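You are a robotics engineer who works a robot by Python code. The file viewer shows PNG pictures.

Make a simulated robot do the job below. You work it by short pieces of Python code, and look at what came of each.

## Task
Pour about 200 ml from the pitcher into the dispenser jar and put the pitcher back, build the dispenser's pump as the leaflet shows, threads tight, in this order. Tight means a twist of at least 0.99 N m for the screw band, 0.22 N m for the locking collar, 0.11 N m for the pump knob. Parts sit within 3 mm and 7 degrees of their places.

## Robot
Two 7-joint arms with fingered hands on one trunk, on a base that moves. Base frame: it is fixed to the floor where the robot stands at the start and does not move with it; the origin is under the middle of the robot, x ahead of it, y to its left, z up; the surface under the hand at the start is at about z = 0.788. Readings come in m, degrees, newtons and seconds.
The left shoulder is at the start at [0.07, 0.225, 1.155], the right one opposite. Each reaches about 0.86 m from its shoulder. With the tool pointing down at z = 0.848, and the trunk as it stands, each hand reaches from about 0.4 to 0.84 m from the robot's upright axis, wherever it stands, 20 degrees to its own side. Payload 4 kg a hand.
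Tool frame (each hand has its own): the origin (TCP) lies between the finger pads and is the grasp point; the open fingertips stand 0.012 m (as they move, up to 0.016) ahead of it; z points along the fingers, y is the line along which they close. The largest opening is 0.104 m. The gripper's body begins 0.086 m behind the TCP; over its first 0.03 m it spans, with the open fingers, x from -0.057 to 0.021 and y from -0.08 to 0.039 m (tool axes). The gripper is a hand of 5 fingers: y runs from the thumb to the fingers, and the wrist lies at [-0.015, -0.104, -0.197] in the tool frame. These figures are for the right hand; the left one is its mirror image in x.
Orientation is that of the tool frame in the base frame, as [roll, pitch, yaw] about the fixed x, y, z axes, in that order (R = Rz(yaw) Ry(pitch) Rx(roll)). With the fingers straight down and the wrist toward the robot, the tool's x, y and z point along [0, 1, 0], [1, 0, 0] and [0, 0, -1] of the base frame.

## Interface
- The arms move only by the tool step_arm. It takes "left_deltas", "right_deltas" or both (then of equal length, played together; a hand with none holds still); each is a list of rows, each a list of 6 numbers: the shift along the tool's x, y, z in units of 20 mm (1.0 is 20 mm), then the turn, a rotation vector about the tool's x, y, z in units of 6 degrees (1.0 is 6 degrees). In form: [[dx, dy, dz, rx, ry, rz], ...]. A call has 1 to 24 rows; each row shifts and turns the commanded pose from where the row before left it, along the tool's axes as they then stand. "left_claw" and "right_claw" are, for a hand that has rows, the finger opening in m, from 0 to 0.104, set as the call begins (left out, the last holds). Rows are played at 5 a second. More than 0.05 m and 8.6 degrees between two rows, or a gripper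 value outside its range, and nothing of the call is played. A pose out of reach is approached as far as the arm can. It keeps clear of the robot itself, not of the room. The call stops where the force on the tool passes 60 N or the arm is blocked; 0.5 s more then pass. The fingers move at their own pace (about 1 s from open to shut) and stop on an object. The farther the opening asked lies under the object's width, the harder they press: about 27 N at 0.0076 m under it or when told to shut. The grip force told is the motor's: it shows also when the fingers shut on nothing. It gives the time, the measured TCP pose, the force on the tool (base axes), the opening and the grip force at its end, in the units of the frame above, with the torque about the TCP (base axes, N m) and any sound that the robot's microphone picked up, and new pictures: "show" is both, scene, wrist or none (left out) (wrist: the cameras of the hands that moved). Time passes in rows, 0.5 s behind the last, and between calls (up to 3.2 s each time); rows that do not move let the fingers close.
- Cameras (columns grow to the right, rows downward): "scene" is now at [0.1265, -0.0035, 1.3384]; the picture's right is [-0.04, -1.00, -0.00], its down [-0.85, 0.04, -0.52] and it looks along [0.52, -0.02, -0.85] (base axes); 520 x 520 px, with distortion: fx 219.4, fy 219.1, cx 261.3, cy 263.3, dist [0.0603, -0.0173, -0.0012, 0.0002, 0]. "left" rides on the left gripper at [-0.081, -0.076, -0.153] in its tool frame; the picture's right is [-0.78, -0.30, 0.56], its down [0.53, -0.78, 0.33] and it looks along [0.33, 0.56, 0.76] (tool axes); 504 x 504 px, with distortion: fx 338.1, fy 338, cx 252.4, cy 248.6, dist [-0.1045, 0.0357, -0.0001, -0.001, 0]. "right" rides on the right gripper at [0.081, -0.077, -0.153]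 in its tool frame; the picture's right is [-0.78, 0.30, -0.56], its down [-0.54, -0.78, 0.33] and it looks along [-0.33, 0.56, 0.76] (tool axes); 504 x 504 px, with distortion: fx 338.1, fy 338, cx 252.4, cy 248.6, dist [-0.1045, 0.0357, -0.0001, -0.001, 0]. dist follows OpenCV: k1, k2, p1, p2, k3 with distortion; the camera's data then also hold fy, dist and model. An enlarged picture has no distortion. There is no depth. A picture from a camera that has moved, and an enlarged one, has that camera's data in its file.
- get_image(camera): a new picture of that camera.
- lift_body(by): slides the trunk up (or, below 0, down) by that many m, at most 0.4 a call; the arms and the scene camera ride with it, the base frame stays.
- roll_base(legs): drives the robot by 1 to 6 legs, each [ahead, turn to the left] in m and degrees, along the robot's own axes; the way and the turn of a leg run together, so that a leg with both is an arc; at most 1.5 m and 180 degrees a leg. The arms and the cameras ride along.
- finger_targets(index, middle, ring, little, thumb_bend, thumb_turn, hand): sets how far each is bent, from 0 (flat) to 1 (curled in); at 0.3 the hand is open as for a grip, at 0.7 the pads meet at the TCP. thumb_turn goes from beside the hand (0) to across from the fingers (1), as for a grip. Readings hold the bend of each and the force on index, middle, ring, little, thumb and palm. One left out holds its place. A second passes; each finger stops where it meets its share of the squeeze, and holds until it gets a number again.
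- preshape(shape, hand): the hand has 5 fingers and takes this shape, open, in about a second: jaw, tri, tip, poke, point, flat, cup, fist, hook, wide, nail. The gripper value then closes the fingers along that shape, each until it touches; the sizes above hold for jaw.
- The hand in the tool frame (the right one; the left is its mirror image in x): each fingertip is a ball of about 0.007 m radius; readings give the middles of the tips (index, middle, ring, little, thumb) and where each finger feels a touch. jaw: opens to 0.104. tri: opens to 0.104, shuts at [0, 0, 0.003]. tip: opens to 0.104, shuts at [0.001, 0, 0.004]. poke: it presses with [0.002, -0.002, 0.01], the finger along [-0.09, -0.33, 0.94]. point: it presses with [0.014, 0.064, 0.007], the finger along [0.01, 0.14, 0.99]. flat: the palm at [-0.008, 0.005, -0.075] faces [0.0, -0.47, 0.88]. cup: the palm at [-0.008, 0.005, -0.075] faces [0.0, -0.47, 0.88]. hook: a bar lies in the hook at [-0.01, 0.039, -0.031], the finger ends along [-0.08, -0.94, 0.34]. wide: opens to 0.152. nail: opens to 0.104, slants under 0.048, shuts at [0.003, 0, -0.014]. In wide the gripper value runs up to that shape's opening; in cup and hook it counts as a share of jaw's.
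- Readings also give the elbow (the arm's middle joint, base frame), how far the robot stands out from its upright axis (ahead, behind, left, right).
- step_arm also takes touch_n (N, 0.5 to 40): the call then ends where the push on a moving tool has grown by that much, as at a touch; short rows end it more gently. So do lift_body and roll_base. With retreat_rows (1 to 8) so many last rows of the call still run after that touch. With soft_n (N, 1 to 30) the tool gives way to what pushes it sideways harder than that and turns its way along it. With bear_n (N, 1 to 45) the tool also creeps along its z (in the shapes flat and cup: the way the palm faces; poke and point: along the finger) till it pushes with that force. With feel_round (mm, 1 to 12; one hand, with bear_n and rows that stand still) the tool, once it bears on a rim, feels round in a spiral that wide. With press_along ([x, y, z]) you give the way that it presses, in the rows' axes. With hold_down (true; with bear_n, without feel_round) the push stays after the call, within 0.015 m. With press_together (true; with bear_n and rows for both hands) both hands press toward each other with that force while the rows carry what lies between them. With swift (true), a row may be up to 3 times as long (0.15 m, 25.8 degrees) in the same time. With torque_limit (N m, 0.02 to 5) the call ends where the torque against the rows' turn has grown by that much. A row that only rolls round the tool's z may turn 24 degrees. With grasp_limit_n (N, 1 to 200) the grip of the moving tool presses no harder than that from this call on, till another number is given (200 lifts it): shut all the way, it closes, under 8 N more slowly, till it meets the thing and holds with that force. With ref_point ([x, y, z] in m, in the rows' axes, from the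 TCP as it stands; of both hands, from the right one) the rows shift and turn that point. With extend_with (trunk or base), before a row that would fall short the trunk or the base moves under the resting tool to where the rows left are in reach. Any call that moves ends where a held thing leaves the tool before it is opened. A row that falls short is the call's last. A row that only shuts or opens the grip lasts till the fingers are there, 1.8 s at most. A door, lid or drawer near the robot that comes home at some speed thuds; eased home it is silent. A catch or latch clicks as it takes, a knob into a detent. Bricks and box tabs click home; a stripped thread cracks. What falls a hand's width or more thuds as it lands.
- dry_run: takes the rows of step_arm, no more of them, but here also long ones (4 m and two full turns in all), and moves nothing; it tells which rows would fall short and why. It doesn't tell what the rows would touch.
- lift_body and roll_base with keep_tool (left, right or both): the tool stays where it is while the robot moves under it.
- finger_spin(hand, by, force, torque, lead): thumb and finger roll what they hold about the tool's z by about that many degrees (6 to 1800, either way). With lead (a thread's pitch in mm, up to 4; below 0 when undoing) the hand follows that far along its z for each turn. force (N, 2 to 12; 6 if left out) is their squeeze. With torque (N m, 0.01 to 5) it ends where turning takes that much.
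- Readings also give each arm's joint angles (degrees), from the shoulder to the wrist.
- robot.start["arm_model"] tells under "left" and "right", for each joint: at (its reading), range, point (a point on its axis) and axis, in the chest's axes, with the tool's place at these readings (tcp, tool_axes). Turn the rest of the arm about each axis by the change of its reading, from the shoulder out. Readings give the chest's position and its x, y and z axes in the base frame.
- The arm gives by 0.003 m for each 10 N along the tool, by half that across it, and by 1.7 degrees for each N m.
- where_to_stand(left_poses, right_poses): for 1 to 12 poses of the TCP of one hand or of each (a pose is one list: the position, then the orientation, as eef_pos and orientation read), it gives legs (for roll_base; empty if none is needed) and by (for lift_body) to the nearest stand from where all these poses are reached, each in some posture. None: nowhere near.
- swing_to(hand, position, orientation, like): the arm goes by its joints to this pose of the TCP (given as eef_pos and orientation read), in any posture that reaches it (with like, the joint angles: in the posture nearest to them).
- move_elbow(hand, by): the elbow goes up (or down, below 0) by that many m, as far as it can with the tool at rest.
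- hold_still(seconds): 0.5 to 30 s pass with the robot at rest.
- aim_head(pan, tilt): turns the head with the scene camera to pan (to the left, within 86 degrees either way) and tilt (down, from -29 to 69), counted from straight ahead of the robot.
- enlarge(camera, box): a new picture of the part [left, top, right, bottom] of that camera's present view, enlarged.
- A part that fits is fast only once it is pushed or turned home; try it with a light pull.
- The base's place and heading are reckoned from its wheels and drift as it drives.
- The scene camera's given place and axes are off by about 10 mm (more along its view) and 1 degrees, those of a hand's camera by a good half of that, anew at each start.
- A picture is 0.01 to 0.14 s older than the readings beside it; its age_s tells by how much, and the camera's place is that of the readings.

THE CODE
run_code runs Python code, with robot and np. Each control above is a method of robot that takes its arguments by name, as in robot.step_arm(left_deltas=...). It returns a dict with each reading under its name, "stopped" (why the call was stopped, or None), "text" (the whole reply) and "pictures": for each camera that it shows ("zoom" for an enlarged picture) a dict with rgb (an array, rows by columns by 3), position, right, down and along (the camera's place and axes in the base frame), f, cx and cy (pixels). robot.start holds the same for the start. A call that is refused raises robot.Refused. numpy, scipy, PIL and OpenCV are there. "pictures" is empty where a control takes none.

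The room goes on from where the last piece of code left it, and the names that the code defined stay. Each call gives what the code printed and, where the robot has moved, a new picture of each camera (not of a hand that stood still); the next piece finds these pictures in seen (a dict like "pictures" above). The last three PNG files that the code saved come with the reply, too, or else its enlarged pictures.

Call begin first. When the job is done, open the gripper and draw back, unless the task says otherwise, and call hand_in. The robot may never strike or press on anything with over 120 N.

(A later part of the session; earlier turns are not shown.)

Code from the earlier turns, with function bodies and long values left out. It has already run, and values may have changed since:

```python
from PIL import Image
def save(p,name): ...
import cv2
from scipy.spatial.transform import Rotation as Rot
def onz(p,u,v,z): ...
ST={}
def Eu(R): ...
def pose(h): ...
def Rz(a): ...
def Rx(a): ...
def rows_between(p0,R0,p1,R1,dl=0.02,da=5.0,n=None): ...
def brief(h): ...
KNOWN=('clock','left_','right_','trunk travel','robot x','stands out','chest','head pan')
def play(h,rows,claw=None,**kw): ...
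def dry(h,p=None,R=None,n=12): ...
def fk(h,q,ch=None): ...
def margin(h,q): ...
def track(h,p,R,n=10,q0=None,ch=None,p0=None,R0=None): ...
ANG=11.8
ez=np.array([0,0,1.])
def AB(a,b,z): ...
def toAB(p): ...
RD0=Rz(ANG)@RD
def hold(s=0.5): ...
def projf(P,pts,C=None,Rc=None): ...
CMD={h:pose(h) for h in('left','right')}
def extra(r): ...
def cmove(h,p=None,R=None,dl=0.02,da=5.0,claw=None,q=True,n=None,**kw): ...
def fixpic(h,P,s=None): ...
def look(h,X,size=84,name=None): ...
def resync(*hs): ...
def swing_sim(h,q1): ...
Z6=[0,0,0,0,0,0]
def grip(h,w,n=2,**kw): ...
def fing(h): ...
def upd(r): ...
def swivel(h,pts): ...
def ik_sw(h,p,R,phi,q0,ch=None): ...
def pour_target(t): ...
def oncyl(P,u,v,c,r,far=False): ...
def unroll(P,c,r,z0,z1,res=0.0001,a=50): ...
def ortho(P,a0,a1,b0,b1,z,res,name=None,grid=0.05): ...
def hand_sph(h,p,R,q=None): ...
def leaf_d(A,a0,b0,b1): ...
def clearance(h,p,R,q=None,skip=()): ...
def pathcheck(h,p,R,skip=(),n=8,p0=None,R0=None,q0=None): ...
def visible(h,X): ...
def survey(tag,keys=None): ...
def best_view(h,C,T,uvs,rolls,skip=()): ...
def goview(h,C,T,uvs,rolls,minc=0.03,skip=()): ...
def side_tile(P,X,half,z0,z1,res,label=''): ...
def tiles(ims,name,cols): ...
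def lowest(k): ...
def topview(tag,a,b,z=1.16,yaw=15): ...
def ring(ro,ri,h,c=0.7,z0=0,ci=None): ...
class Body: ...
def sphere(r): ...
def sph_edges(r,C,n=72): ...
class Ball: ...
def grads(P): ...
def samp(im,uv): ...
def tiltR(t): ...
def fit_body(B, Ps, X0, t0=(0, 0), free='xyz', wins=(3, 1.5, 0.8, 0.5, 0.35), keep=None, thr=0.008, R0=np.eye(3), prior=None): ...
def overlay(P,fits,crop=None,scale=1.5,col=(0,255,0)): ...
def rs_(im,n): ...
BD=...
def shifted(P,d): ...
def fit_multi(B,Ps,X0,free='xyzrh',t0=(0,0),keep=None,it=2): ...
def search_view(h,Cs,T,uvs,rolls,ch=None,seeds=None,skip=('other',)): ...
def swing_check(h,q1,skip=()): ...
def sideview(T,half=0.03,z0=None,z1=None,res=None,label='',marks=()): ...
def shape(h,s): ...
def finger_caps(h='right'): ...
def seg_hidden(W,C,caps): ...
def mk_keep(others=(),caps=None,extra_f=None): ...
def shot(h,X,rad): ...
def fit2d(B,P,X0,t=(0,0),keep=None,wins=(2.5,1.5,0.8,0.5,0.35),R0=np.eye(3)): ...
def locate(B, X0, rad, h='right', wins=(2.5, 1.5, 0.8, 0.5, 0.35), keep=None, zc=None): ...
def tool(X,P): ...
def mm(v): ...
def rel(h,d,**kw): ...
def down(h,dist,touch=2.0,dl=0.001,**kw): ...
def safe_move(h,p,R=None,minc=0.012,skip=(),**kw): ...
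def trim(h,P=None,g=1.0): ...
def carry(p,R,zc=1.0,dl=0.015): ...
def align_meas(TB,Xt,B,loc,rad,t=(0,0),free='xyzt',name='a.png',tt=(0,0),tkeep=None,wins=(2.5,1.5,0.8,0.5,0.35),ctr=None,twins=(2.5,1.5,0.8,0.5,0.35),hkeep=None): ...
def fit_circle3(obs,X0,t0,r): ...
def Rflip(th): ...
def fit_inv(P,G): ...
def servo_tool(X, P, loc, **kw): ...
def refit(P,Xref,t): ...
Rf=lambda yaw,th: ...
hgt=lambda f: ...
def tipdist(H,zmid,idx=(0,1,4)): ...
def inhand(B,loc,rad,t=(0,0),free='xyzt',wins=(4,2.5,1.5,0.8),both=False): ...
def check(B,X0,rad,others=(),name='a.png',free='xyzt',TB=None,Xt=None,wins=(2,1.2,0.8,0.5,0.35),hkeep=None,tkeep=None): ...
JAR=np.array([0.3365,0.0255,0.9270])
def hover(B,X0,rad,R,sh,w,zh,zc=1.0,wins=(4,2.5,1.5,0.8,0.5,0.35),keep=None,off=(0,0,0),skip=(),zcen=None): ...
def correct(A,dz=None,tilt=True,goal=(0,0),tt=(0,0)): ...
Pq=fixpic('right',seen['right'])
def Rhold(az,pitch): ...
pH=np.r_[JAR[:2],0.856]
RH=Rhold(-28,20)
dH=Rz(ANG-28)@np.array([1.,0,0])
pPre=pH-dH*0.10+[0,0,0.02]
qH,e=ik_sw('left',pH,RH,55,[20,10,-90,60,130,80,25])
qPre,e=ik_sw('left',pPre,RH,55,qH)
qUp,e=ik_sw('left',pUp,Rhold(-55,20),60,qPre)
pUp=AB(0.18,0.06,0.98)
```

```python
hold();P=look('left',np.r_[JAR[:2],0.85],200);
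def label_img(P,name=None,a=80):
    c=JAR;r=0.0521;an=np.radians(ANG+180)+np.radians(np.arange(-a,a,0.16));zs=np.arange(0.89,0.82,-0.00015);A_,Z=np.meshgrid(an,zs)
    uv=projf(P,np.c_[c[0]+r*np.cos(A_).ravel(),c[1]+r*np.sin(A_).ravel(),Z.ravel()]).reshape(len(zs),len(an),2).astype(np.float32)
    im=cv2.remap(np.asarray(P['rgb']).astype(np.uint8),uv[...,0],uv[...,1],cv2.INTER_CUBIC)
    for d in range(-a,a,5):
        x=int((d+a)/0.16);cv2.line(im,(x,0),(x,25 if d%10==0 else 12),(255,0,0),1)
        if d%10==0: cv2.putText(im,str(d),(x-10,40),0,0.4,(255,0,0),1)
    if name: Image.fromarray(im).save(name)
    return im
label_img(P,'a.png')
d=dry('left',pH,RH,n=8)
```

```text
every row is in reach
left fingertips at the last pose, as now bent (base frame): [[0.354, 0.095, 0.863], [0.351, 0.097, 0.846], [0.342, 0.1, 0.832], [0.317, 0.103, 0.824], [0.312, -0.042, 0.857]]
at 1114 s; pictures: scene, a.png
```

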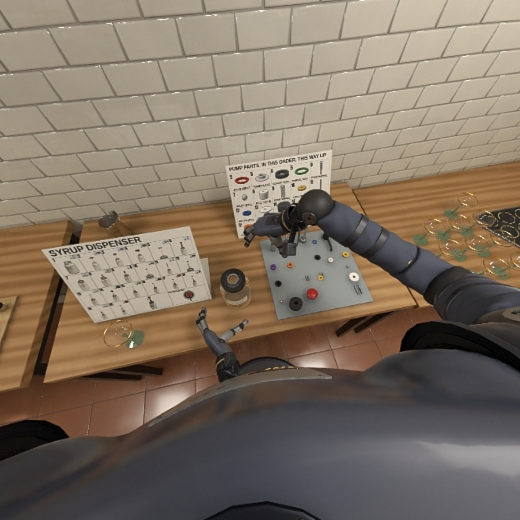

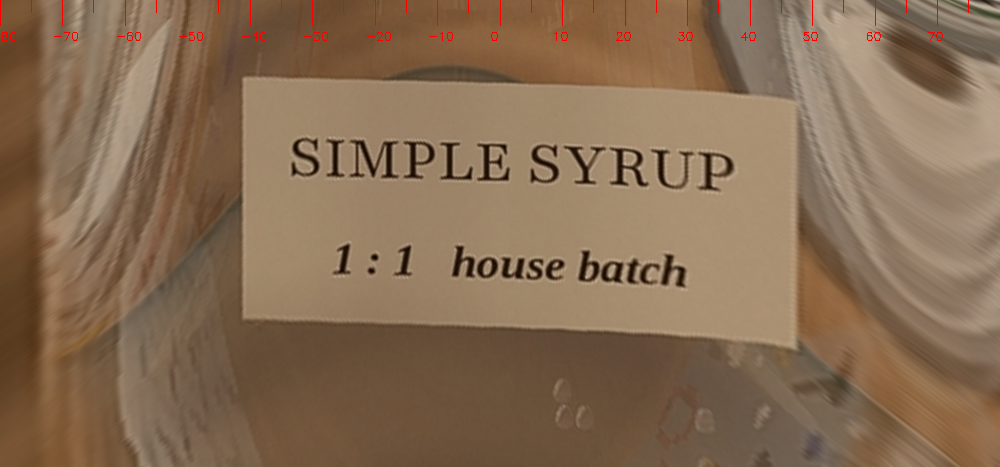

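```python
Pl=shot('left',JAR+[0,0,0.006],0.05);Gb=fit2d(BD['band'],Pl,JAR-[0,0,0.003],keep=mk_keep(),wins=(4,2.5,1.5,0.8,0.5));print(mm(Gb['X']-JAR),Gb['err'],Gb['frac'],mm(Pl['tp']-CMD['left'][0]))
trim('left',Pl)
pH2=pH+np.r_[(Gb['X']-JAR)[:2],0]+dH*0.002
cmove('left',pH2,RH,dl=0.006,touch_n=3,q=False);fing('left')
```

```text
[-1.97 -2.   -1.57] 0.14340511582048254 0.75 [-0.7  -0.3   0.04]
left: t=1119.0 p=[0.339  0.0237 0.8566] o=[179.2, 70.2, 163.1] F=[0.2, 0.3, 0.1] M=[0.02, -0.03, -0.01] w=0.1303 g=0.0 ff=[0.0, 0.0, 0.1, 0.0, 0.1, 0.1] q=[-7.0, -2.0, -42.2, 62.6, -100.6, -53.4, -164.9] el=[-0.0816, 0.1208, 1.0845]
  left w=0.1303 g=0.0 ff=[0.0, 0.0, 0.1, 0.0, 0.1, 0.1] bend=[0.23, 0.23, 0.21, 0.13, 0.0, 1.0] F=[0.2, 0.3, 0.1] M=[0.02, -0.03, -0.01]
   tips=[[-0.0059, 0.0709, -0.0057], [0.0112, 0.0737, -0.0034], [0.0269, 0.0736, -0.0077], [0.0433, 0.0685, -0.0289], [0.0, -0.0716, -0.006]] {}
at 1119 s; pictures: scene, left, 718_zoom.png
```

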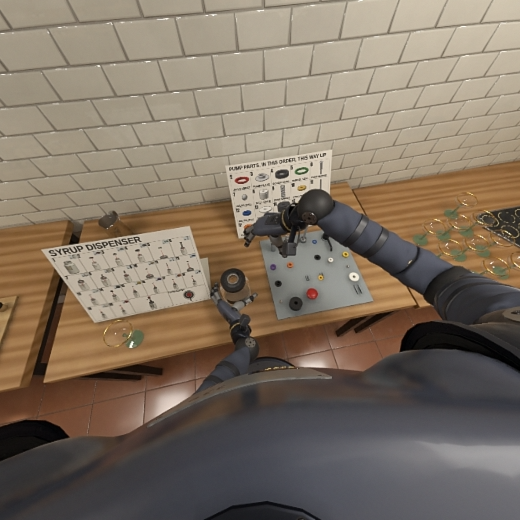

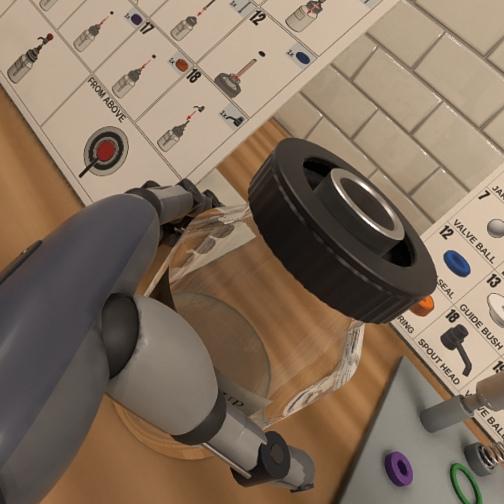

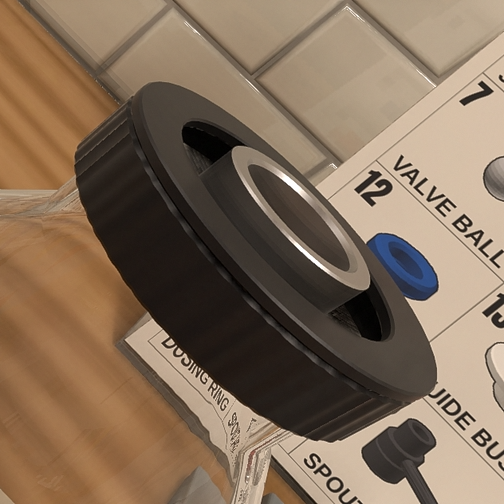

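```python
grip('left',0.112,n=2)
grip('left',0.0,n=5,grasp_limit_n=35);hold(2);print(ST['left_mean force']);fing('left')
```

```text
left w=0.1099 g=0.0 ff=[2.1, 0.1, 0.0, 0.0, 0.0, 0.1] bend=[0.28, 0.28, 0.27, 0.26, 0.37, 0.97] F=[-0.5, 1.5, 0.8] M=[-0.06, 0.0, 0.01]
   tips=[[-0.0056, 0.0637, -0.0002], [0.0111, 0.0635, 0.0025], [0.0269, 0.064, -0.0011], [0.0426, 0.0619, -0.0225], [-0.0004, -0.0641, 0.0006]] {'left_touch': [[-0.0093, 0.0457, -0.0307], None, None, None, None]}
  left w=0.1006 g=27.4 ff=[18.2, 8.5, 4.4, 0.0, 33.0, 0.0] bend=[0.31, 0.3, 0.31, 0.34, 0.35, 0.97] F=[-1.8, -2.9, -0.6] M=[0.13, -0.09, 0.04]
   tips=[[-0.006, 0.0609, 0.0014], [0.0109, 0.0586, 0.0042], [0.0275, 0.0595, 0.0002], [0.0431, 0.0548, -0.0171], [-0.0005, -0.0555, 0.0019]] {'left_touch': [[-0.0076, 0.0496, -0.0283], [0.0115, 0.0536, 0.0027], [0.0271, 0.054, 0.0006], None, [-0.0024, -0.0459, -0.0194]]}
[-2.11, -1.95, 0.03]
  left w=0.0999 g=26.6 ff=[17.8, 8.1, 4.9, 0.1, 32.4, 0.1] bend=[0.31, 0.31, 0.31, 0.34, 0.37, 0.98] F=[-1.6, -1.2, -0.3] M=[0.07, -0.11, 0.09]
   tips=[[-0.0062, 0.0599, 0.0007], [0.0109, 0.0586, 0.0042], [0.0274, 0.0585, 0.0003], [0.0431, 0.0548, -0.0171], [0.0017, -0.0562, 0.002]] {'left_touch': [[-0.0079, 0.0501, -0.0285], [0.0109, 0.0529, 0.0035], [0.0271, 0.0538, 0.0007], None, [-0.0006, -0.045, -0.0194]]}
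at 1124 s; pictures: scene, left
```

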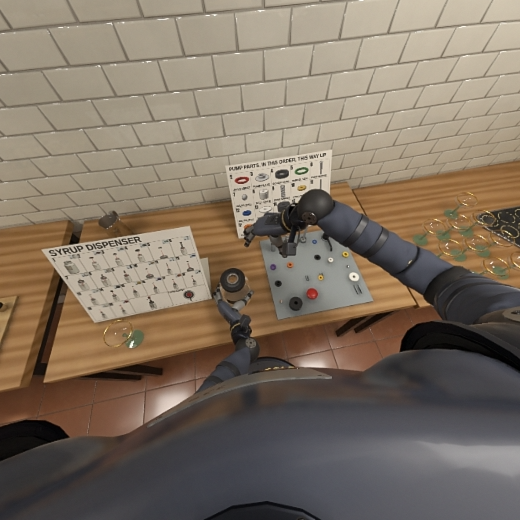

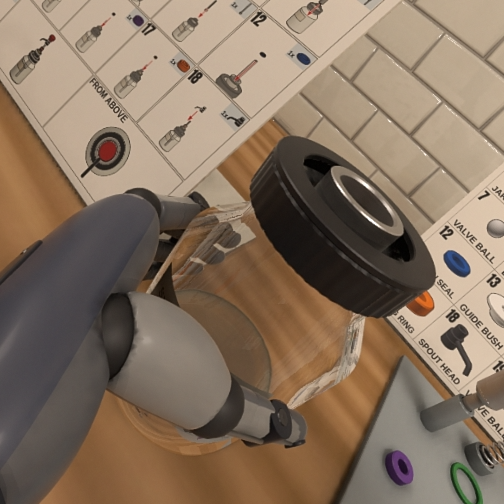

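```python
grip('left',0.128,n=3)
rel('left',-dH*0.009+RH[:,1]*0.0015,dl=0.003)
grip('left',0.116,n=2)
grip('left',0.0,n=5,grasp_limit_n=35);hold(2);print(ST['left_mean force']);fing('left')
Pl=shot('left',JAR+[0,0,0.006],0.055);Gb=fit_body(BD['band'],[Pl],JAR-[0,0,0.004],free='xyzt',keep=mk_keep(),wins=(4,2.5,1.5,0.8,0.5));print(mm(Gb['X']-JAR),np.degrees(Gb['t']),Gb['err'],Gb['frac'])
Image.fromarray(overlay(Pl,[Gb])).save('a.png')
```

```text
left w=0.1268 g=0.0 ff=[0.1, 0.0, 0.0, 0.0, 0.0, 0.1] bend=[0.23, 0.23, 0.22, 0.16, 0.0, 1.0] F=[0.3, 0.3, 1.1] M=[-0.05, 0.0, 0.02]
   tips=[[-0.0066, 0.0706, -0.004], [0.0116, 0.0702, -0.0025], [0.0276, 0.0723, -0.0068], [0.0428, 0.0665, -0.0256], [0.0, -0.072, -0.0044]] {}
  left w=0.1168 g=0.1 ff=[0.0, 0.0, 0.1, 0.0, 0.0, 0.0] bend=[0.28, 0.27, 0.26, 0.28, 0.11, 0.97] F=[-0.4, -0.1, 0.0] M=[0.01, 0.0, 0.0]
   tips=[[-0.0059, 0.0653, -0.0012], [0.0109, 0.0648, 0.0012], [0.0275, 0.0664, -0.0032], [0.042, 0.0576, -0.0202], [-0.0002, -0.0669, -0.0026]] {}
  left w=0.0971 g=27.1 ff=[20.7, 7.4, 3.2, 0.0, 31.1, 0.1] bend=[0.31, 0.33, 0.35, 0.37, 0.34, 0.97] F=[-1.8, 0.7, 1.3] M=[0.01, -0.04, 0.02]
   tips=[[-0.0055, 0.0578, 0.0023], [0.0113, 0.0546, 0.0038], [0.0269, 0.0535, -0.0004], [0.0426, 0.0509, -0.015], [0.0001, -0.0573, 0.0023]] {'left_touch': [[-0.0082, 0.0459, -0.0182], [0.0107, 0.0504, 0.0045], [0.0264, 0.0482, 0.0009], None, [-0.001, -0.0492, -0.0082]]}
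[-1.35, 0.87, 0.69]
  left w=0.0968 g=27.0 ff=[22.7, 6.8, 3.5, 0.0, 32.2, 0.0] bend=[0.3, 0.33, 0.35, 0.37, 0.34, 0.97] F=[-2.0, 1.0, 1.0] M=[0.01, -0.03, 0.02]
   tips=[[-0.0063, 0.0587, 0.0034], [0.0113, 0.0546, 0.0038], [0.0269, 0.0535, -0.0004], [0.0426, 0.0509, -0.015], [0.0001, -0.0573, 0.0023]] {'left_touch': [[-0.0077, 0.0463, -0.0171], [0.0117, 0.0495, 0.0045], [0.0269, 0.0483, 0.0024], None, [-0.0012, -0.0505, -0.008]]}
[ 0.38 -1.7  -2.65] [ 0.1886 -1.1685] 0.1693831779700103 0.7444444444444445
at 1132 s; pictures: scene, left, a.png
```

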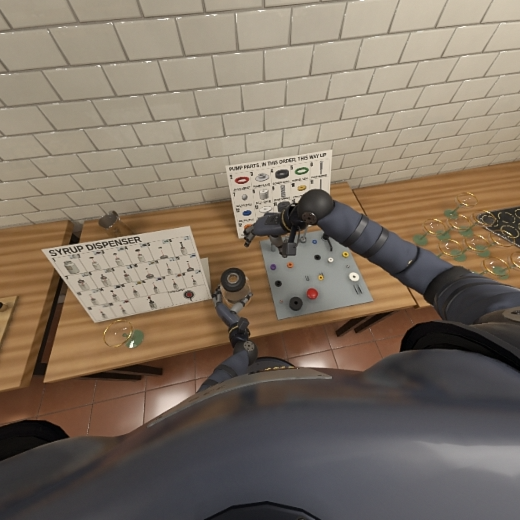

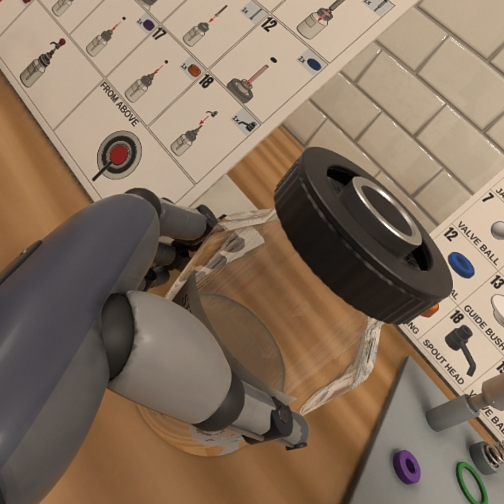

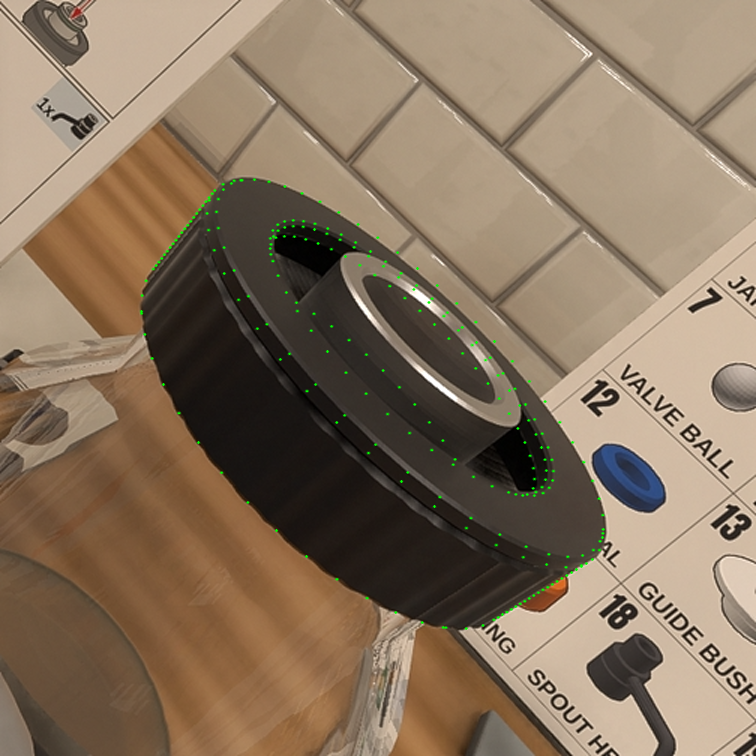

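```python
Ry_=lambda yaw: Rz(yaw)@RD0@Rx(-1.2)
for yaw in(70,40,10,-20,-40):
    q,e=track('right',np.r_[JAR[:2],0.937],Ry_(yaw),4);print(yaw,q.round(),round(e,4),clearance('right',np.r_[JAR[:2],0.937],Ry_(yaw),q,skip=('jar',)))
play('right',[Z6],claw=0.102)
safe_move('right',np.r_[JAR[:2],1.0],Ry_(65));safe_move('right',np.r_[JAR[:2],0.965],minc=-1,dl=0.01);hold()
F=locate(BD['band'],np.r_[JAR[:2],0.9238],0.052);trim('right',F['P'],0.7);print(F['X'],F['err'],F['frac'])
AX=F['X'].copy();LOC=np.array([0,-0.0018,0])
cmove('right',np.r_[AX[:2],0.9375]-Ry_(65)@LOC,Ry_(65),dl=0.005,touch_n=3)
grip('right',0.0,n=4,grasp_limit_n=18)
def turn(deg,step=4.0,loc=None,pitch=0,**kw):
    # clockwise from above by deg about the vertical through the tool point loc
    loc=LOC if loc is None else loc;p0,R0=CMD['right'];c=p0+R0@loc;n=int(np.ceil(abs(deg)/step));rows=[];pp,RR=p0,R0;Rs=pose('right')[1]
    for i in range(1,n+1):
        R=Rz(-deg*i/n)@R0;p=c-R@loc-ez*pitch*deg*i/n/360;rows+=rows_between(pp,RR,p,R,n=1);pp,RR=p,R
    done=0;r=None
    for i in range(0,n,24):
        r=upd(robot.step_arm(right_deltas=rows[i:i+24],**kw));e=extra(r)
        if e: print('  !',e)
        if r['stopped'] or any('reach' in x for x in e): break
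    pm,Rm_=pose('right');a=-np.degrees(Rot.from_matrix(Rm_@Rs.T).as_rotvec()[2])
    if r['stopped'] or any('reach' in x for x in e): R=Rz(-a)@R0;CMD['right']=(np.r_[(c-R@loc)[:2],pm[2]],R)
    else: CMD['right']=(np.r_[pp[:2],pm[2] if 'bear_n' in kw else pp[2]],RR)
    print(f"  turned {a:.1f} z={pm[2]:.4f} F={ST['right_wrist_force']} M={ST['right_moment']} Ml={ST['left_moment']} ff={ST['right_finger forces']}");return a,r
a,r=turn(45,bear_n=3,torque_limit=0.5)
Pl=shot('left',JAR+[0,0,0.006],0.055);save(Pl,'a.png')
```

```text
70 [ 25.  21. -55.  94.  45. -56. -22.] 0.0 (np.float64(0.043), 'other')
40 [ 15.  16. -51. 101.  13. -60.  14.] 0.0 (np.float64(0.044), 'other')
10 [ 10.   8. -50. 100. -13. -72.  44.] 0.0 (np.float64(0.028), 'other')
-20 [  9.  -3. -50.  93. -31. -87.  68.] 0.0 (np.float64(0.031), 'other')
-40 [  8. -12. -45.  85. -41. -95.  81.] 0.0 (np.float64(0.024), 'other')
[0.3378 0.0258 0.9238] 0.14458110296932386 0.75177304964539
  right w=0.0779 g=18.3 ff=[8.2, 8.0, 0.1, 0.1, 16.4, 0.0] bend=[0.43, 0.43, 0.98, 0.99, 0.37, 0.99] F=[-0.3, -0.1, -0.6] M=[-0.01, 0.0, 0.0]
   tips=[[0.0089, 0.0418, 0.0041], [-0.0085, 0.0408, 0.0037], [-0.0252, -0.0068, -0.0591], [-0.0362, -0.0082, -0.0666], [-0.0001, -0.047, 0.0035]] {'right_touch': [[0.0078, 0.038, 0.0042], [-0.0079, 0.0378, 0.0045], None, None, [0.0011, -0.0424, -0.001]]}
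  turned 44.5 z=0.9367 F=[1.4, -1.3, 2.3] M=[0.05, 0.03, 0.07] Ml=[0.07, -0.02, 0.01] ff=[8.0, 8.6, 0.0, 0.1, 16.0, 0.0]
at 1143 s; pictures: scene, right, a.png
```

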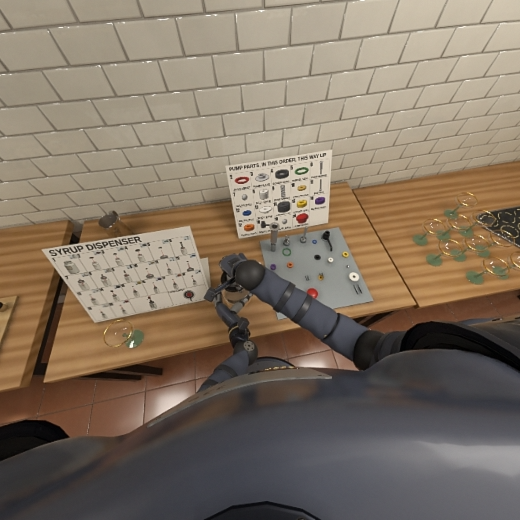

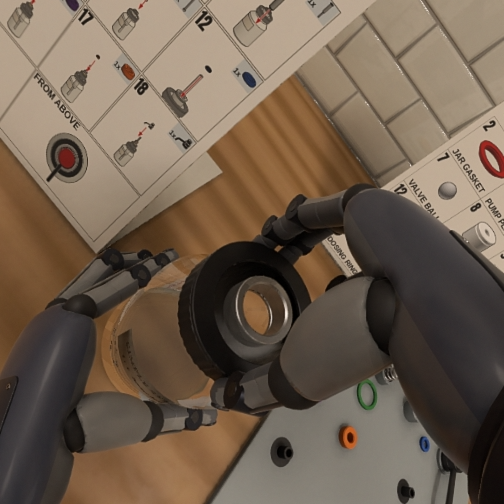

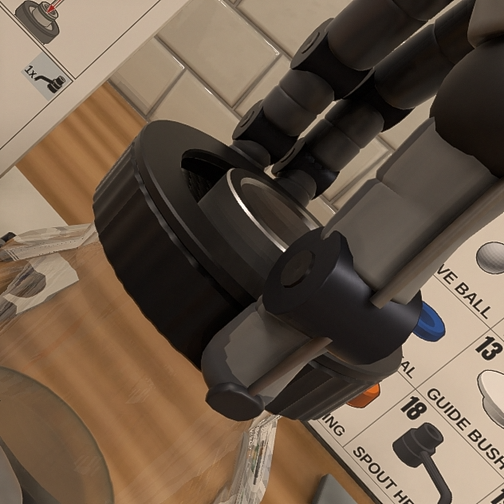

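```python
BOSS=Body([(13.8,6),(19,6),(19,19),(18,20),(15,20),(13.8,18.8)],skip=(0,1))
def band_h(z0):
    P=shot('left',JAR+[0,0,0.006],0.055);Hb=dict(B=BD['band'],X=np.r_[AX[:2],JAR[2]+z0],R=np.eye(3))
    g=fit2d(BOSS,P,np.r_[AX[:2],JAR[2]],keep=mk_keep([Hb]),wins=(2.5,1.5,0.8,0.5));T=dict(B=BOSS,X=g['X'],R=np.eye(3))
    b=fit_body(BD['band'],[P],g['X']+[0,0,z0],free='z',keep=mk_keep([T]),wins=(2,1.2,0.6,0.4))
    return b['X'][2]-g['X'][2],P,[b,T]
def regrip(yaw,w,force,z,loc=None):
    loc=LOC if loc is None else loc
    play('right',[Z6]*2,claw=w)
    cur=Eu(CMD['right'][1])[2]-90-ANG;turn(cur-yaw,step=7,loc=loc)
    cmove('right',np.r_[AX[:2],z]-Ry_(yaw)@loc,Ry_(yaw),dl=0.003)
TOT=[a];zb=-0.0035
a,r=turn(40,bear_n=3,torque_limit=0.4);TOT.append(a)
for i in range(3):
    regrip(65,0.102,18,JAR[2]+zb+0.0135);hold()
    zb,P,fs=band_h(zb);print('total',round(sum(TOT)),'band bottom mm',round(zb*1000,2))
    play('right',[Z6]*3,claw=0.0,grasp_limit_n=18)
    a,r=turn(85,bear_n=3,torque_limit=0.4);TOT.append(a)
    if r['stopped']: break
Image.fromarray(overlay(P,fs)).save('a.png')
```

```text
! ['the right upper arm leant on something, up to 57 N', 'hardest press of base, trunk or arm so far: 57 N', 'stops so far: 1', "stopped in row 10 (right hand): the arm was blocked (upper arm on the robot's body); the commanded pose is now the measured one"]
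  turned 38.6 z=0.9365 F=[-0.1, 2.1, 2.7] M=[0.02, 0.05, 0.07] Ml=[0.02, 0.01, -0.02] ff=[8.2, 7.7, 0.0, 0.1, 16.0, 0.1]
  ! ['the right upper arm leant on something, up to 29 N', 'hardest press of base, trunk or arm so far: 57 N', 'stops so far: 1']
  ! ['the right upper arm leant on something, up to 18 N', 'hardest press of base, trunk or arm so far: 57 N', 'stops so far: 1']
  turned -83.5 z=0.9364 F=[-0.6, -0.2, -0.1] M=[-0.01, 0.0, 0.02] Ml=[-0.03, 0.04, 0.09] ff=[0.1, 0.1, 0.0, 0.0, 0.0, 0.0]
  ! ['hardest press of base, trunk or arm so far: 57 N', 'stops so far: 1']
total 83 band bottom mm -3.36
  ! ['hardest press of base, trunk or arm so far: 57 N', 'stops so far: 1']
  ! ['hardest press of base, trunk or arm so far: 57 N', 'stops so far: 1']
  turned 84.6 z=0.9358 F=[-0.7, -0.5, 3.4] M=[-0.02, 0.02, 0.05] Ml=[0.01, 0.01, -0.01] ff=[7.4, 8.9, 0.0, 0.1, 16.4, 0.1]
  ! ['hardest press of base, trunk or arm so far: 57 N', 'stops so far: 1']
  ! ['hardest press of base, trunk or arm so far: 57 N', 'stops so far: 1']
  turned -84.8 z=0.9340 F=[0.1, -0.7, 0.2] M=[-0.03, 0.0, -0.03] Ml=[0.08, 0.0, 0.01] ff=[0.0, 0.1, 0.0, 0.0, 0.1, 0.0]
  ! ['hardest press of base, trunk or arm so far: 57 N', 'stops so far: 1']
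total 168 band bottom mm -4.63
  ! ['hardest press of base, trunk or arm so far: 57 N', 'stops so far: 1']
  ! ['hardest press of base, trunk or arm so far: 57 N', 'stops so far: 1']
  turned 84.6 z=0.9336 F=[-0.1, -0.6, 2.2] M=[0.01, -0.09, 0.07] Ml=[0.09, -0.04, -0.03] ff=[8.4, 9.1, 0.1, 0.0, 18.5, 0.0]
  ! ['hardest press of base, trunk or arm so far: 57 N', 'stops so far: 1']
  ! ['hardest press of base, trunk or arm so far: 57 N', 'stops so far: 1']
  turned -84.9 z=0.9326 F=[-0.3, -0.5, 0.3] M=[0.01, 0.01, -0.03] Ml=[0.09, -0.07, -0.03] ff=[0.0, 0.0, 0.1, 0.0, 0.1, 0.1]
  ! ['hardest press of base, trunk or arm so far: 57 N', 'stops so far: 1']
total 252 band bottom mm -5.11
  ! ['hardest press of base, trunk or arm so far: 57 N', 'stops so far: 1']
  ! ['hardest press of base, trunk or arm so far: 57 N', 'stops so far: 1']
  turned 84.9 z=0.9328 F=[0.8, -2.5, 2.9] M=[-0.01, -0.11, 0.07] Ml=[0.03, -0.04, -0.05] ff=[8.3, 7.8, 0.0, 0.0, 15.9, 0.0]
at 1193 s; hardest press of base, trunk or arm so far: 57 N; pictures: scene, right, a.png
```

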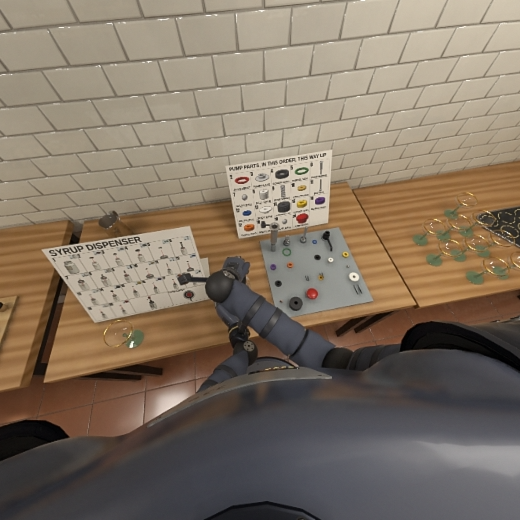

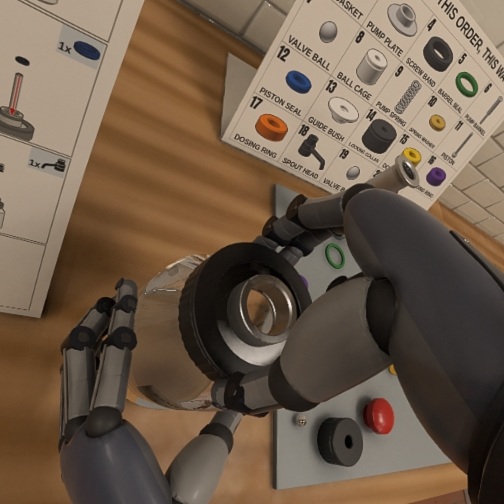

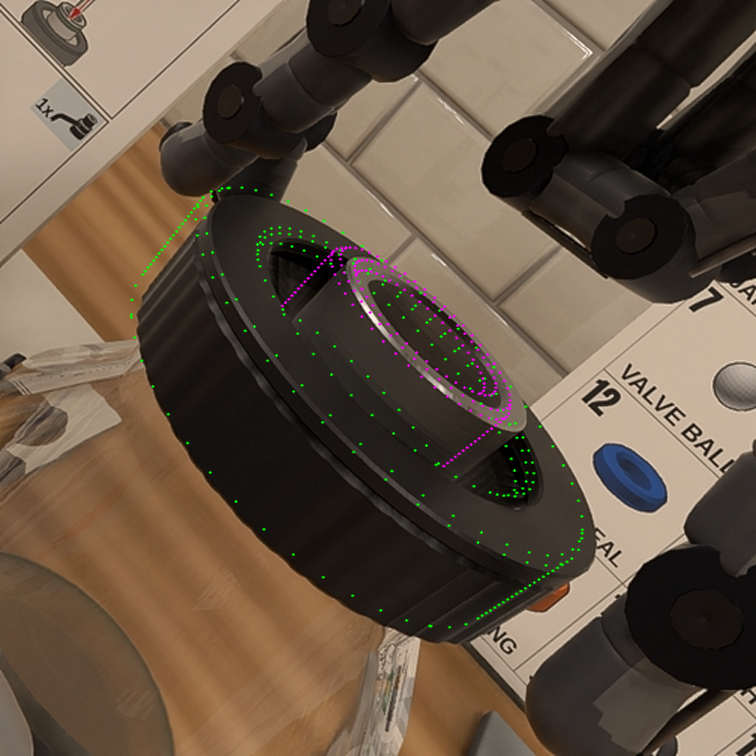

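```python
def extra(r):
    e=[l for l in r['text'].split('\n') if l.strip() and not l.startswith(KNOWN) and 'joints allow a turn' not in l and not l.startswith(('hardest press','stops so far'))]
    return e
_upd0=upd
def upd(r):
    _upd0(r)
    if 'leant' in r['text']: raise RuntimeError('LEANT: '+str(extra(r)))
    return r
brief('right');print(swivel('right',fk('right',ST['right_joint angles'])[2]))
play('right',[Z6]*2,claw=0.102)
turn(-45,step=5);brief('right')
r=upd(robot.move_elbow(hand='right',by=0.15));print(extra(r));brief('right');print(swivel('right',fk('right',ST['right_joint angles'])[2]))
for yaw in(80,50,20,0,-20):
    q,e=track('right',np.r_[JAR[:2],0.933],Ry_(yaw),4);print(yaw,q.round(),round(e,4),clearance('right',np.r_[JAR[:2],0.933],Ry_(yaw),q,skip=('jar',)))
```

```text
right: t=1192.7 p=[0.342  0.0226 0.9328] o=[178.5, -0.4, 82.2] F=[0.8, -2.5, 2.9] M=[-0.01, -0.11, 0.07] w=0.0753 g=17.5 ff=[8.3, 7.8, 0.0, 0.0, 15.9, 0.0] q=[4.2, -6.7, -43.2, 92.8, -36.0, -81.9, 62.3] el=[0.0558, -0.2321, 1.0912]
-2.4771690794148657
  turned -45.1 z=0.9324 F=[0.6, 0.5, -0.2] M=[0.02, 0.03, -0.04] Ml=[0.05, -0.03, 0.01] ff=[0.0, 0.1, 0.1, 0.0, 0.0, 0.0]
right: t=1196.7 p=[0.341  0.0269 0.9324] o=[178.2, -0.1, 127.4] F=[0.6, 0.5, -0.2] M=[0.02, 0.03, -0.04] w=0.1023 g=0.1 ff=[0.0, 0.1, 0.1, 0.0, 0.0, 0.0] q=[13.1, 13.0, -51.5, 100.2, -0.3, -63.8, 30.8] el=[0.1262, -0.3284, 1.1005]
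[]
right: t=1198.6 p=[0.3406 0.0269 0.9325] o=[178.2, -0.1, 127.1] F=[0.3, 0.1, 0.3] M=[-0.03, -0.01, 0.03] w=0.1023 g=0.1 ff=[0.0, 0.0, 0.0, 0.1, 0.0, 0.0] q=[58.9, 21.2, -108.5, 100.3, 11.8, -58.8, 85.0] el=[0.3085, -0.3346, 1.2464]
85.51885647451826
80 [  84.   12. -139.   90.   32.   -3.   52.] 0.0 (np.float64(0.036), 'other')
50 [  66.   23. -115.   99.   21.  -37.   64.] 0.0 (np.float64(0.045), 'other')
20 [  58.   20. -107.  101.   12.  -64.   88.] 0.0 (np.float64(0.03), 'other')
0 [ 49.  16. -98.  98.   9. -81.  97.] 0.0 (np.float64(0.023), 'other')
-20 [ 48.   9. -97.  93.  12. -94. 112.] 0.0 (np.float64(0.028), 'other')
at 1199 s; hardest press of base, trunk or arm so far: 57 N; pictures: scene, right
```

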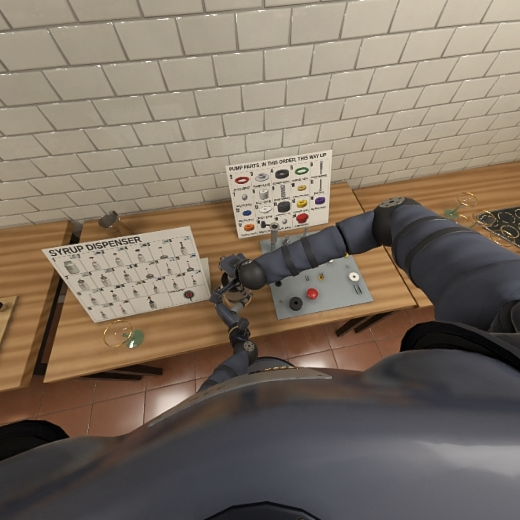

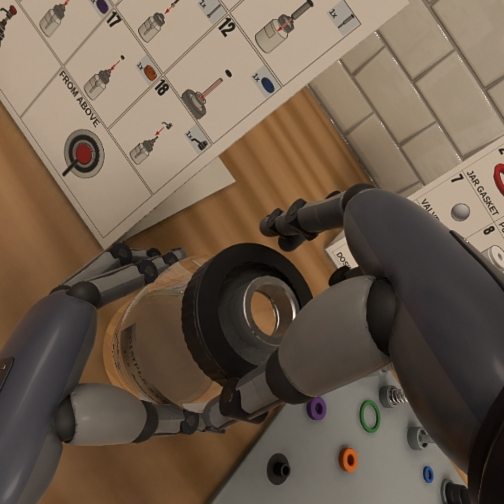

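```python
resync('right')
def stack_fit(B,X0,rad,zc,free='xyzt',name=None,wins=(4,2.5,1.5,0.8,0.5),cams=('right','left')):
    hold();Ps=[shot(h,np.array(X0)+[0,0,zc],rad) for h in cams];kp=mk_keep()
    G=[fit2d(B,P,X0,keep=kp,wins=wins) for P in Ps]
    Fs=[fit_body(B,[P],g['X'],free=free,keep=kp,wins=(1.2,0.8,0.5,0.35)) for P,g in zip(Ps,G)]
    for P,F in zip(Ps,Fs): F['P']=P;print('  ',P['h'],F['X'],np.degrees(F['t']).round(1),'err %.2f frac %.2f'%(F['err'],F['frac']))
    if name: tiles([overlay(P,[F],scale=1.1) for P,F in zip(Ps,Fs)],name,2)
    return Fs
def bandstack(zb):
    t=zb+19
    return Body([(13.8,0),(30,zb),(40.5,zb),(41,zb+.7),(41,t-1),(40,t),(29.7,t),(29,t-.7),(29,6),(19,6),(19,19),(18,20),(15,20),(13.8,18.8)],skip=(0,1,2))
Fs=stack_fit(bandstack(-6.2),np.r_[AX[:2],JAR[2]],0.055,0.006,name='a.png')
```

```text
right [0.3384 0.0247 0.9279] [-0.5  0.2] err 0.20 frac 0.70
   left [0.3357 0.0218 0.9275] [ 0.3 -0. ] err 0.14 frac 0.63
at 1199 s; hardest press of base, trunk or arm so far: 57 N; pictures: scene, a.png
```

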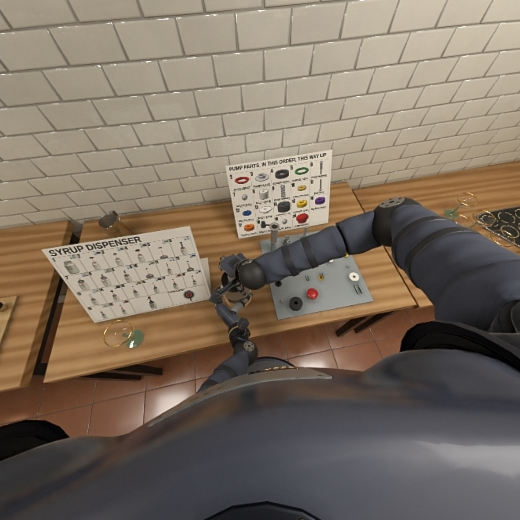

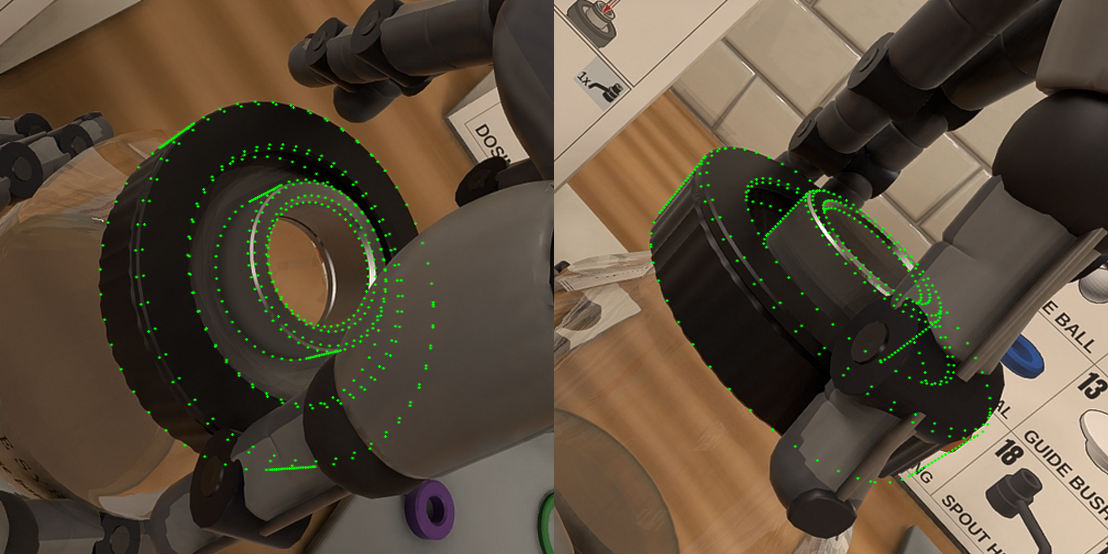

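```python
AX=np.r_[Fs[0]['X'][:2],0];trim('right',Fs[0]['P'])
zb=-0.0063
def band_strokes(n,zb,lim=0.35):
    for i in range(n):
        regrip(55,0.102,18,JAR[2]+zb+0.0138)
        play('right',[Z6]*3,claw=0.0,grasp_limit_n=20)
        a,r=turn(70,step=3.5,bear_n=3,torque_limit=lim);TOT.append(a);zb-=0.004*a/360
        print('total',round(sum(TOT)),ST['right_joint angles'])
        if r['stopped']: break
    return zb
zb=band_strokes(4,zb)
```

```text
turned -29.6 z=0.9324 F=[-0.1, -1.1, 0.1] M=[-0.03, -0.03, -0.01] Ml=[0.05, -0.05, -0.03] ff=[0.0, 0.0, 0.0, 0.0, 0.0, 0.0]
  turned 69.5 z=0.9317 F=[-0.5, 1.9, 2.5] M=[0.05, -0.05, 0.04] Ml=[0.02, 0.0, -0.06] ff=[8.4, 9.8, 0.1, 0.0, 18.0, 0.0]
total 407 [47.2, 11.7, -96.0, 94.3, 9.5, -90.6, 106.4]
  turned -70.1 z=0.9300 F=[0.3, 0.6, -0.5] M=[0.01, 0.0, 0.0] Ml=[0.07, -0.08, -0.04] ff=[0.0, 0.0, 0.0, 0.0, 0.0, 0.0]
  turned 69.9 z=0.9324 F=[0.4, 0.8, 5.0] M=[0.03, 0.01, 0.08] Ml=[0.01, -0.04, -0.01] ff=[9.1, 10.1, 0.0, 0.1, 18.5, 0.0]
total 477 [43.8, 11.7, -91.9, 93.7, 6.5, -91.1, 102.9]
  turned -70.1 z=0.9301 F=[-0.1, -0.7, 0.4] M=[0.0, 0.03, -0.03] Ml=[0.04, -0.06, 0.02] ff=[0.0, 0.0, 0.0, 0.0, 0.0, 0.0]
  turned 70.0 z=0.9292 F=[1.0, 3.0, 4.4] M=[0.0, 0.05, 0.06] Ml=[-0.01, -0.03, -0.12] ff=[9.7, 9.9, 0.0, 0.0, 18.8, 0.0]
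total 547 [40.5, 11.8, -88.2, 93.4, 3.3, -90.7, 99.6]
  turned -69.7 z=0.9278 F=[-0.2, 0.7, -1.1] M=[0.01, 0.01, 0.01] Ml=[0.0, -0.02, -0.12] ff=[0.0, 0.1, 0.0, 0.0, 0.0, 0.0]
  turned 69.7 z=0.9287 F=[1.1, 0.1, 2.5] M=[-0.04, 0.03, 0.06] Ml=[0.09, -0.1, -0.09] ff=[8.7, 9.7, 0.0, 0.0, 17.5, 0.0]
total 616 [37.7, 11.6, -84.7, 93.3, 0.8, -90.7, 96.7]
at 1248 s; hardest press of base, trunk or arm so far: 57 N; pictures: scene, right
```

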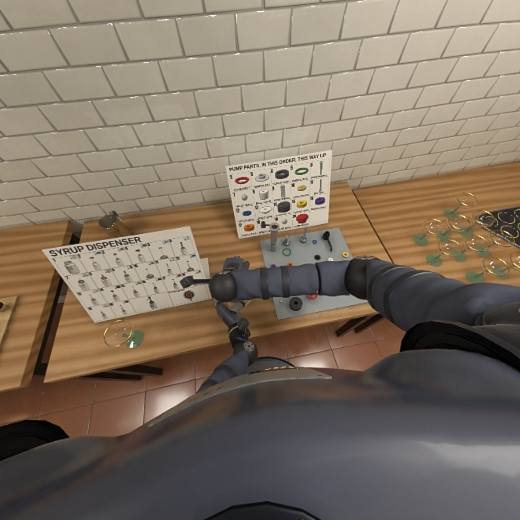

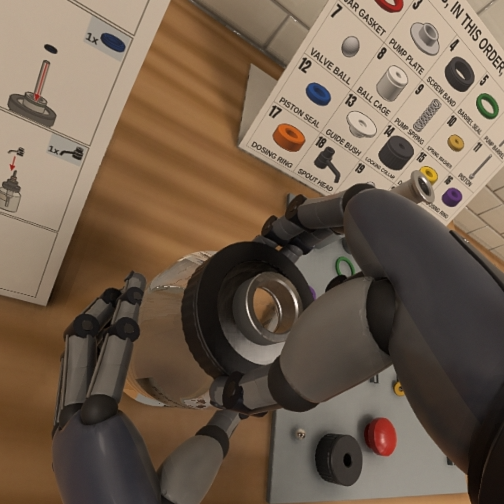

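```python
def keep_elbow(h='right',lo=62,to=85):
    pts=fk(h,ST[h+'_joint angles'])[2];s=swivel(h,pts)
    if s<lo:
        q,e=ik_sw(h,*pose(h),to,ST[h+'_joint angles']);dz=fk(h,q)[2][3][2]-pts[3][2]
        if dz>0.01:
            r=upd(robot.move_elbow(hand=h,by=float(dz)));print('  elbow up',round(dz,3),extra(r),round(swivel(h,fk(h,ST[h+'_joint angles'])[2])))
def band_strokes(n,zb,lim=0.3,step=2.0):
    for i in range(n):
        regrip(55,0.102,18,JAR[2]+zb+0.015);keep_elbow()
        play('right',[Z6]*3,claw=0.0,grasp_limit_n=30)
        for part in range(2):
            a,r=turn(35,step=step,bear_n=3,torque_limit=lim);TOT.append(a);zb-=0.004*a/360
            if r['stopped']: return zb,True
        print('total',round(sum(TOT)),ST['right_joint angles'])
    return zb,False
zb,hit=band_strokes(3,zb);print(zb,hit,sum(TOT))
```

```text
turned -70.3 z=0.9269 F=[-0.2, 0.1, 0.3] M=[0.0, 0.0, 0.02] Ml=[-0.01, -0.01, -0.06] ff=[0.1, 0.0, 0.0, 0.0, 0.0, 0.0]
  turned 34.9 z=0.9309 F=[-2.2, -2.0, 2.9] M=[-0.03, 0.0, 0.07] Ml=[0.08, -0.01, -0.07] ff=[6.9, 15.6, 0.0, 0.1, 24.9, 0.0]
  turned 34.6 z=0.9305 F=[-2.4, 0.7, 3.6] M=[-0.01, 0.04, 0.08] Ml=[0.07, -0.04, -0.07] ff=[7.0, 15.2, 0.0, 0.0, 24.4, 0.1]
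total 686 [35.3, 11.8, -81.9, 94.0, -1.1, -90.4, 93.9]
  turned -70.0 z=0.9286 F=[0.2, 0.4, -0.9] M=[-0.01, -0.04, -0.02] Ml=[0.05, -0.06, -0.02] ff=[0.0, 0.0, 0.1, 0.0, 0.1, 0.1]
  ! ['stopped in row 14 (right hand): the torque grew by the amount asked; the commanded pose is now the measured one']
  turned 23.8 z=0.9283 F=[-1.3, -3.3, 0.4] M=[-0.13, -0.05, 0.28] Ml=[0.04, -0.08, -0.21] ff=[0.1, 0.0, 0.1, 0.0, 0.0, 0.0]
-0.010437733790589536 True 709.5927825479914
at 1275 s; hardest press of base, trunk or arm so far: 57 N; pictures: scene, right
```

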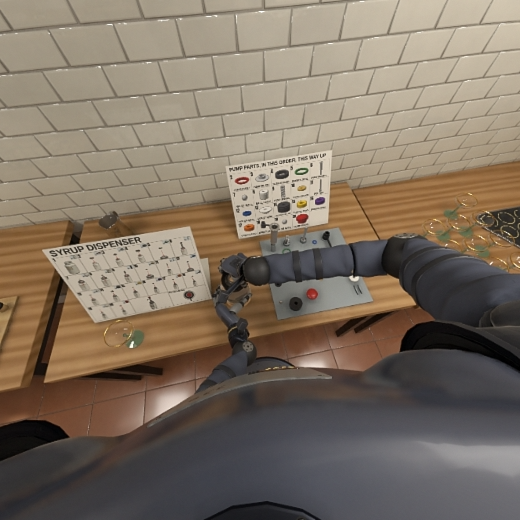

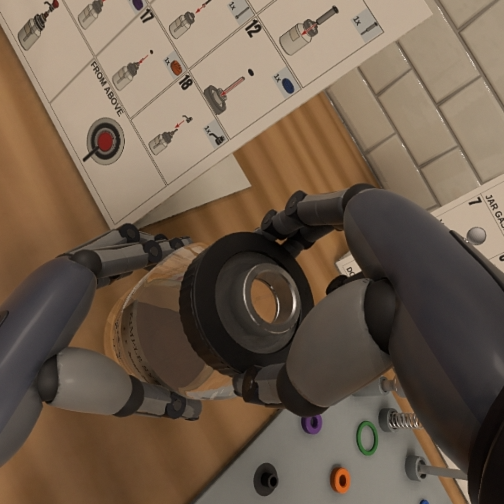

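```python
hold(1);fing('right');fing('left');brief('right')
Pl=shot('left',JAR+[0,0,0.006],0.065);Pr=shot('right',JAR+[0,0,0.0],0.065);tiles([Pl['rgb'],Pr['rgb']],'a.png',2)
```

```text
right w=0.0587 g=26.8 ff=[0.0, 0.0, 0.1, 0.1, 0.1, 0.0] bend=[0.39, 0.4, 1.0, 1.0, 0.58, 1.0] F=[-0.1, -3.3, 1.5] M=[0.08, -0.16, 0.11]
   tips=[[0.0117, 0.0465, 0.004], [-0.0088, 0.047, 0.003], [-0.0243, -0.0075, -0.0624], [-0.0364, -0.0067, -0.068], [-0.0099, -0.0379, 0.0021]] {}
  left w=0.0982 g=27.1 ff=[13.8, 8.3, 4.1, 0.0, 24.9, 0.1] bend=[0.3, 0.33, 0.36, 0.37, 0.33, 0.98] F=[-1.0, 2.2, 0.0] M=[0.0, -0.05, -0.11]
   tips=[[-0.0057, 0.058, 0.0025], [0.0117, 0.0548, 0.0049], [0.027, 0.052, 0.0015], [0.0426, 0.0509, -0.015], [0.0008, -0.055, 0.0029]] {'left_touch': [[-0.0068, 0.0469, -0.0123], [0.0113, 0.0501, 0.0061], [0.0272, 0.0474, 0.0025], None, [-0.0006, -0.0493, -0.0041]]}
right: t=1276.2 p=[0.3417 0.0223 0.9294] o=[178.9, -0.1, 133.4] F=[-0.1, -3.3, 1.5] M=[0.08, -0.16, 0.11] w=0.0587 g=26.8 ff=[0.0, 0.0, 0.1, 0.1, 0.1, 0.0] q=[44.3, 25.2, -90.0, 99.8, 12.1, -56.1, 60.8] el=[0.264, -0.3671, 1.1971]
at 1276 s; hardest press of base, trunk or arm so far: 57 N; pictures: scene, a.png
```

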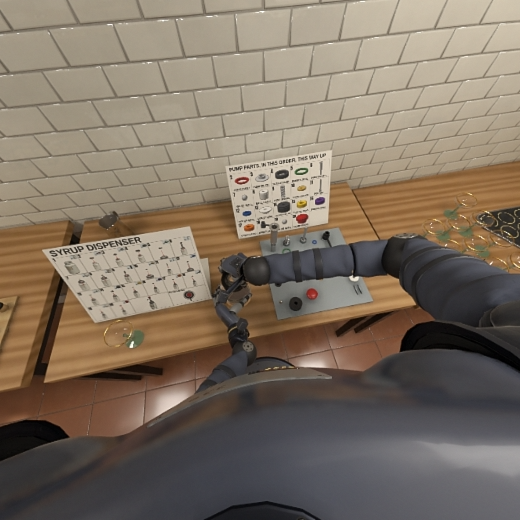

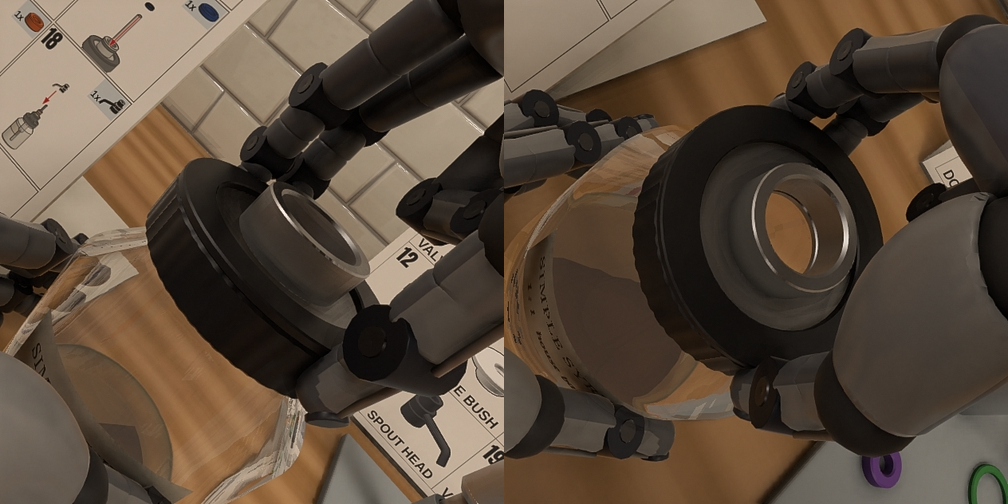

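```python
Fs=stack_fit(bandstack(-10),np.r_[AX[:2],JAR[2]],0.06,0.004,name='a.png',wins=(6,4,2.5,1.5,0.8,0.5))
c=tool(Fs[0]['X'],Fs[0]['P']);print(mm(c));T=np.array(ST['right_fingertips'])[[0,1,4]]
print(mm(np.linalg.norm((T-c)[:,:2],axis=1)),mm(c[2]-T[:,2]))
```

```text
right [0.3403 0.0258 0.928 ] [ 1.1 -0.3] err 0.21 frac 0.86
   left [0.3394 0.0231 0.9267] [0.5 0. ] err 0.18 frac 0.82
[3.2  2.66 1.92]
[45.71 47.75 44.22] [-1.98 -1.08  0.22]
at 1277 s; hardest press of base, trunk or arm so far: 57 N; pictures: scene, right, a.png
```

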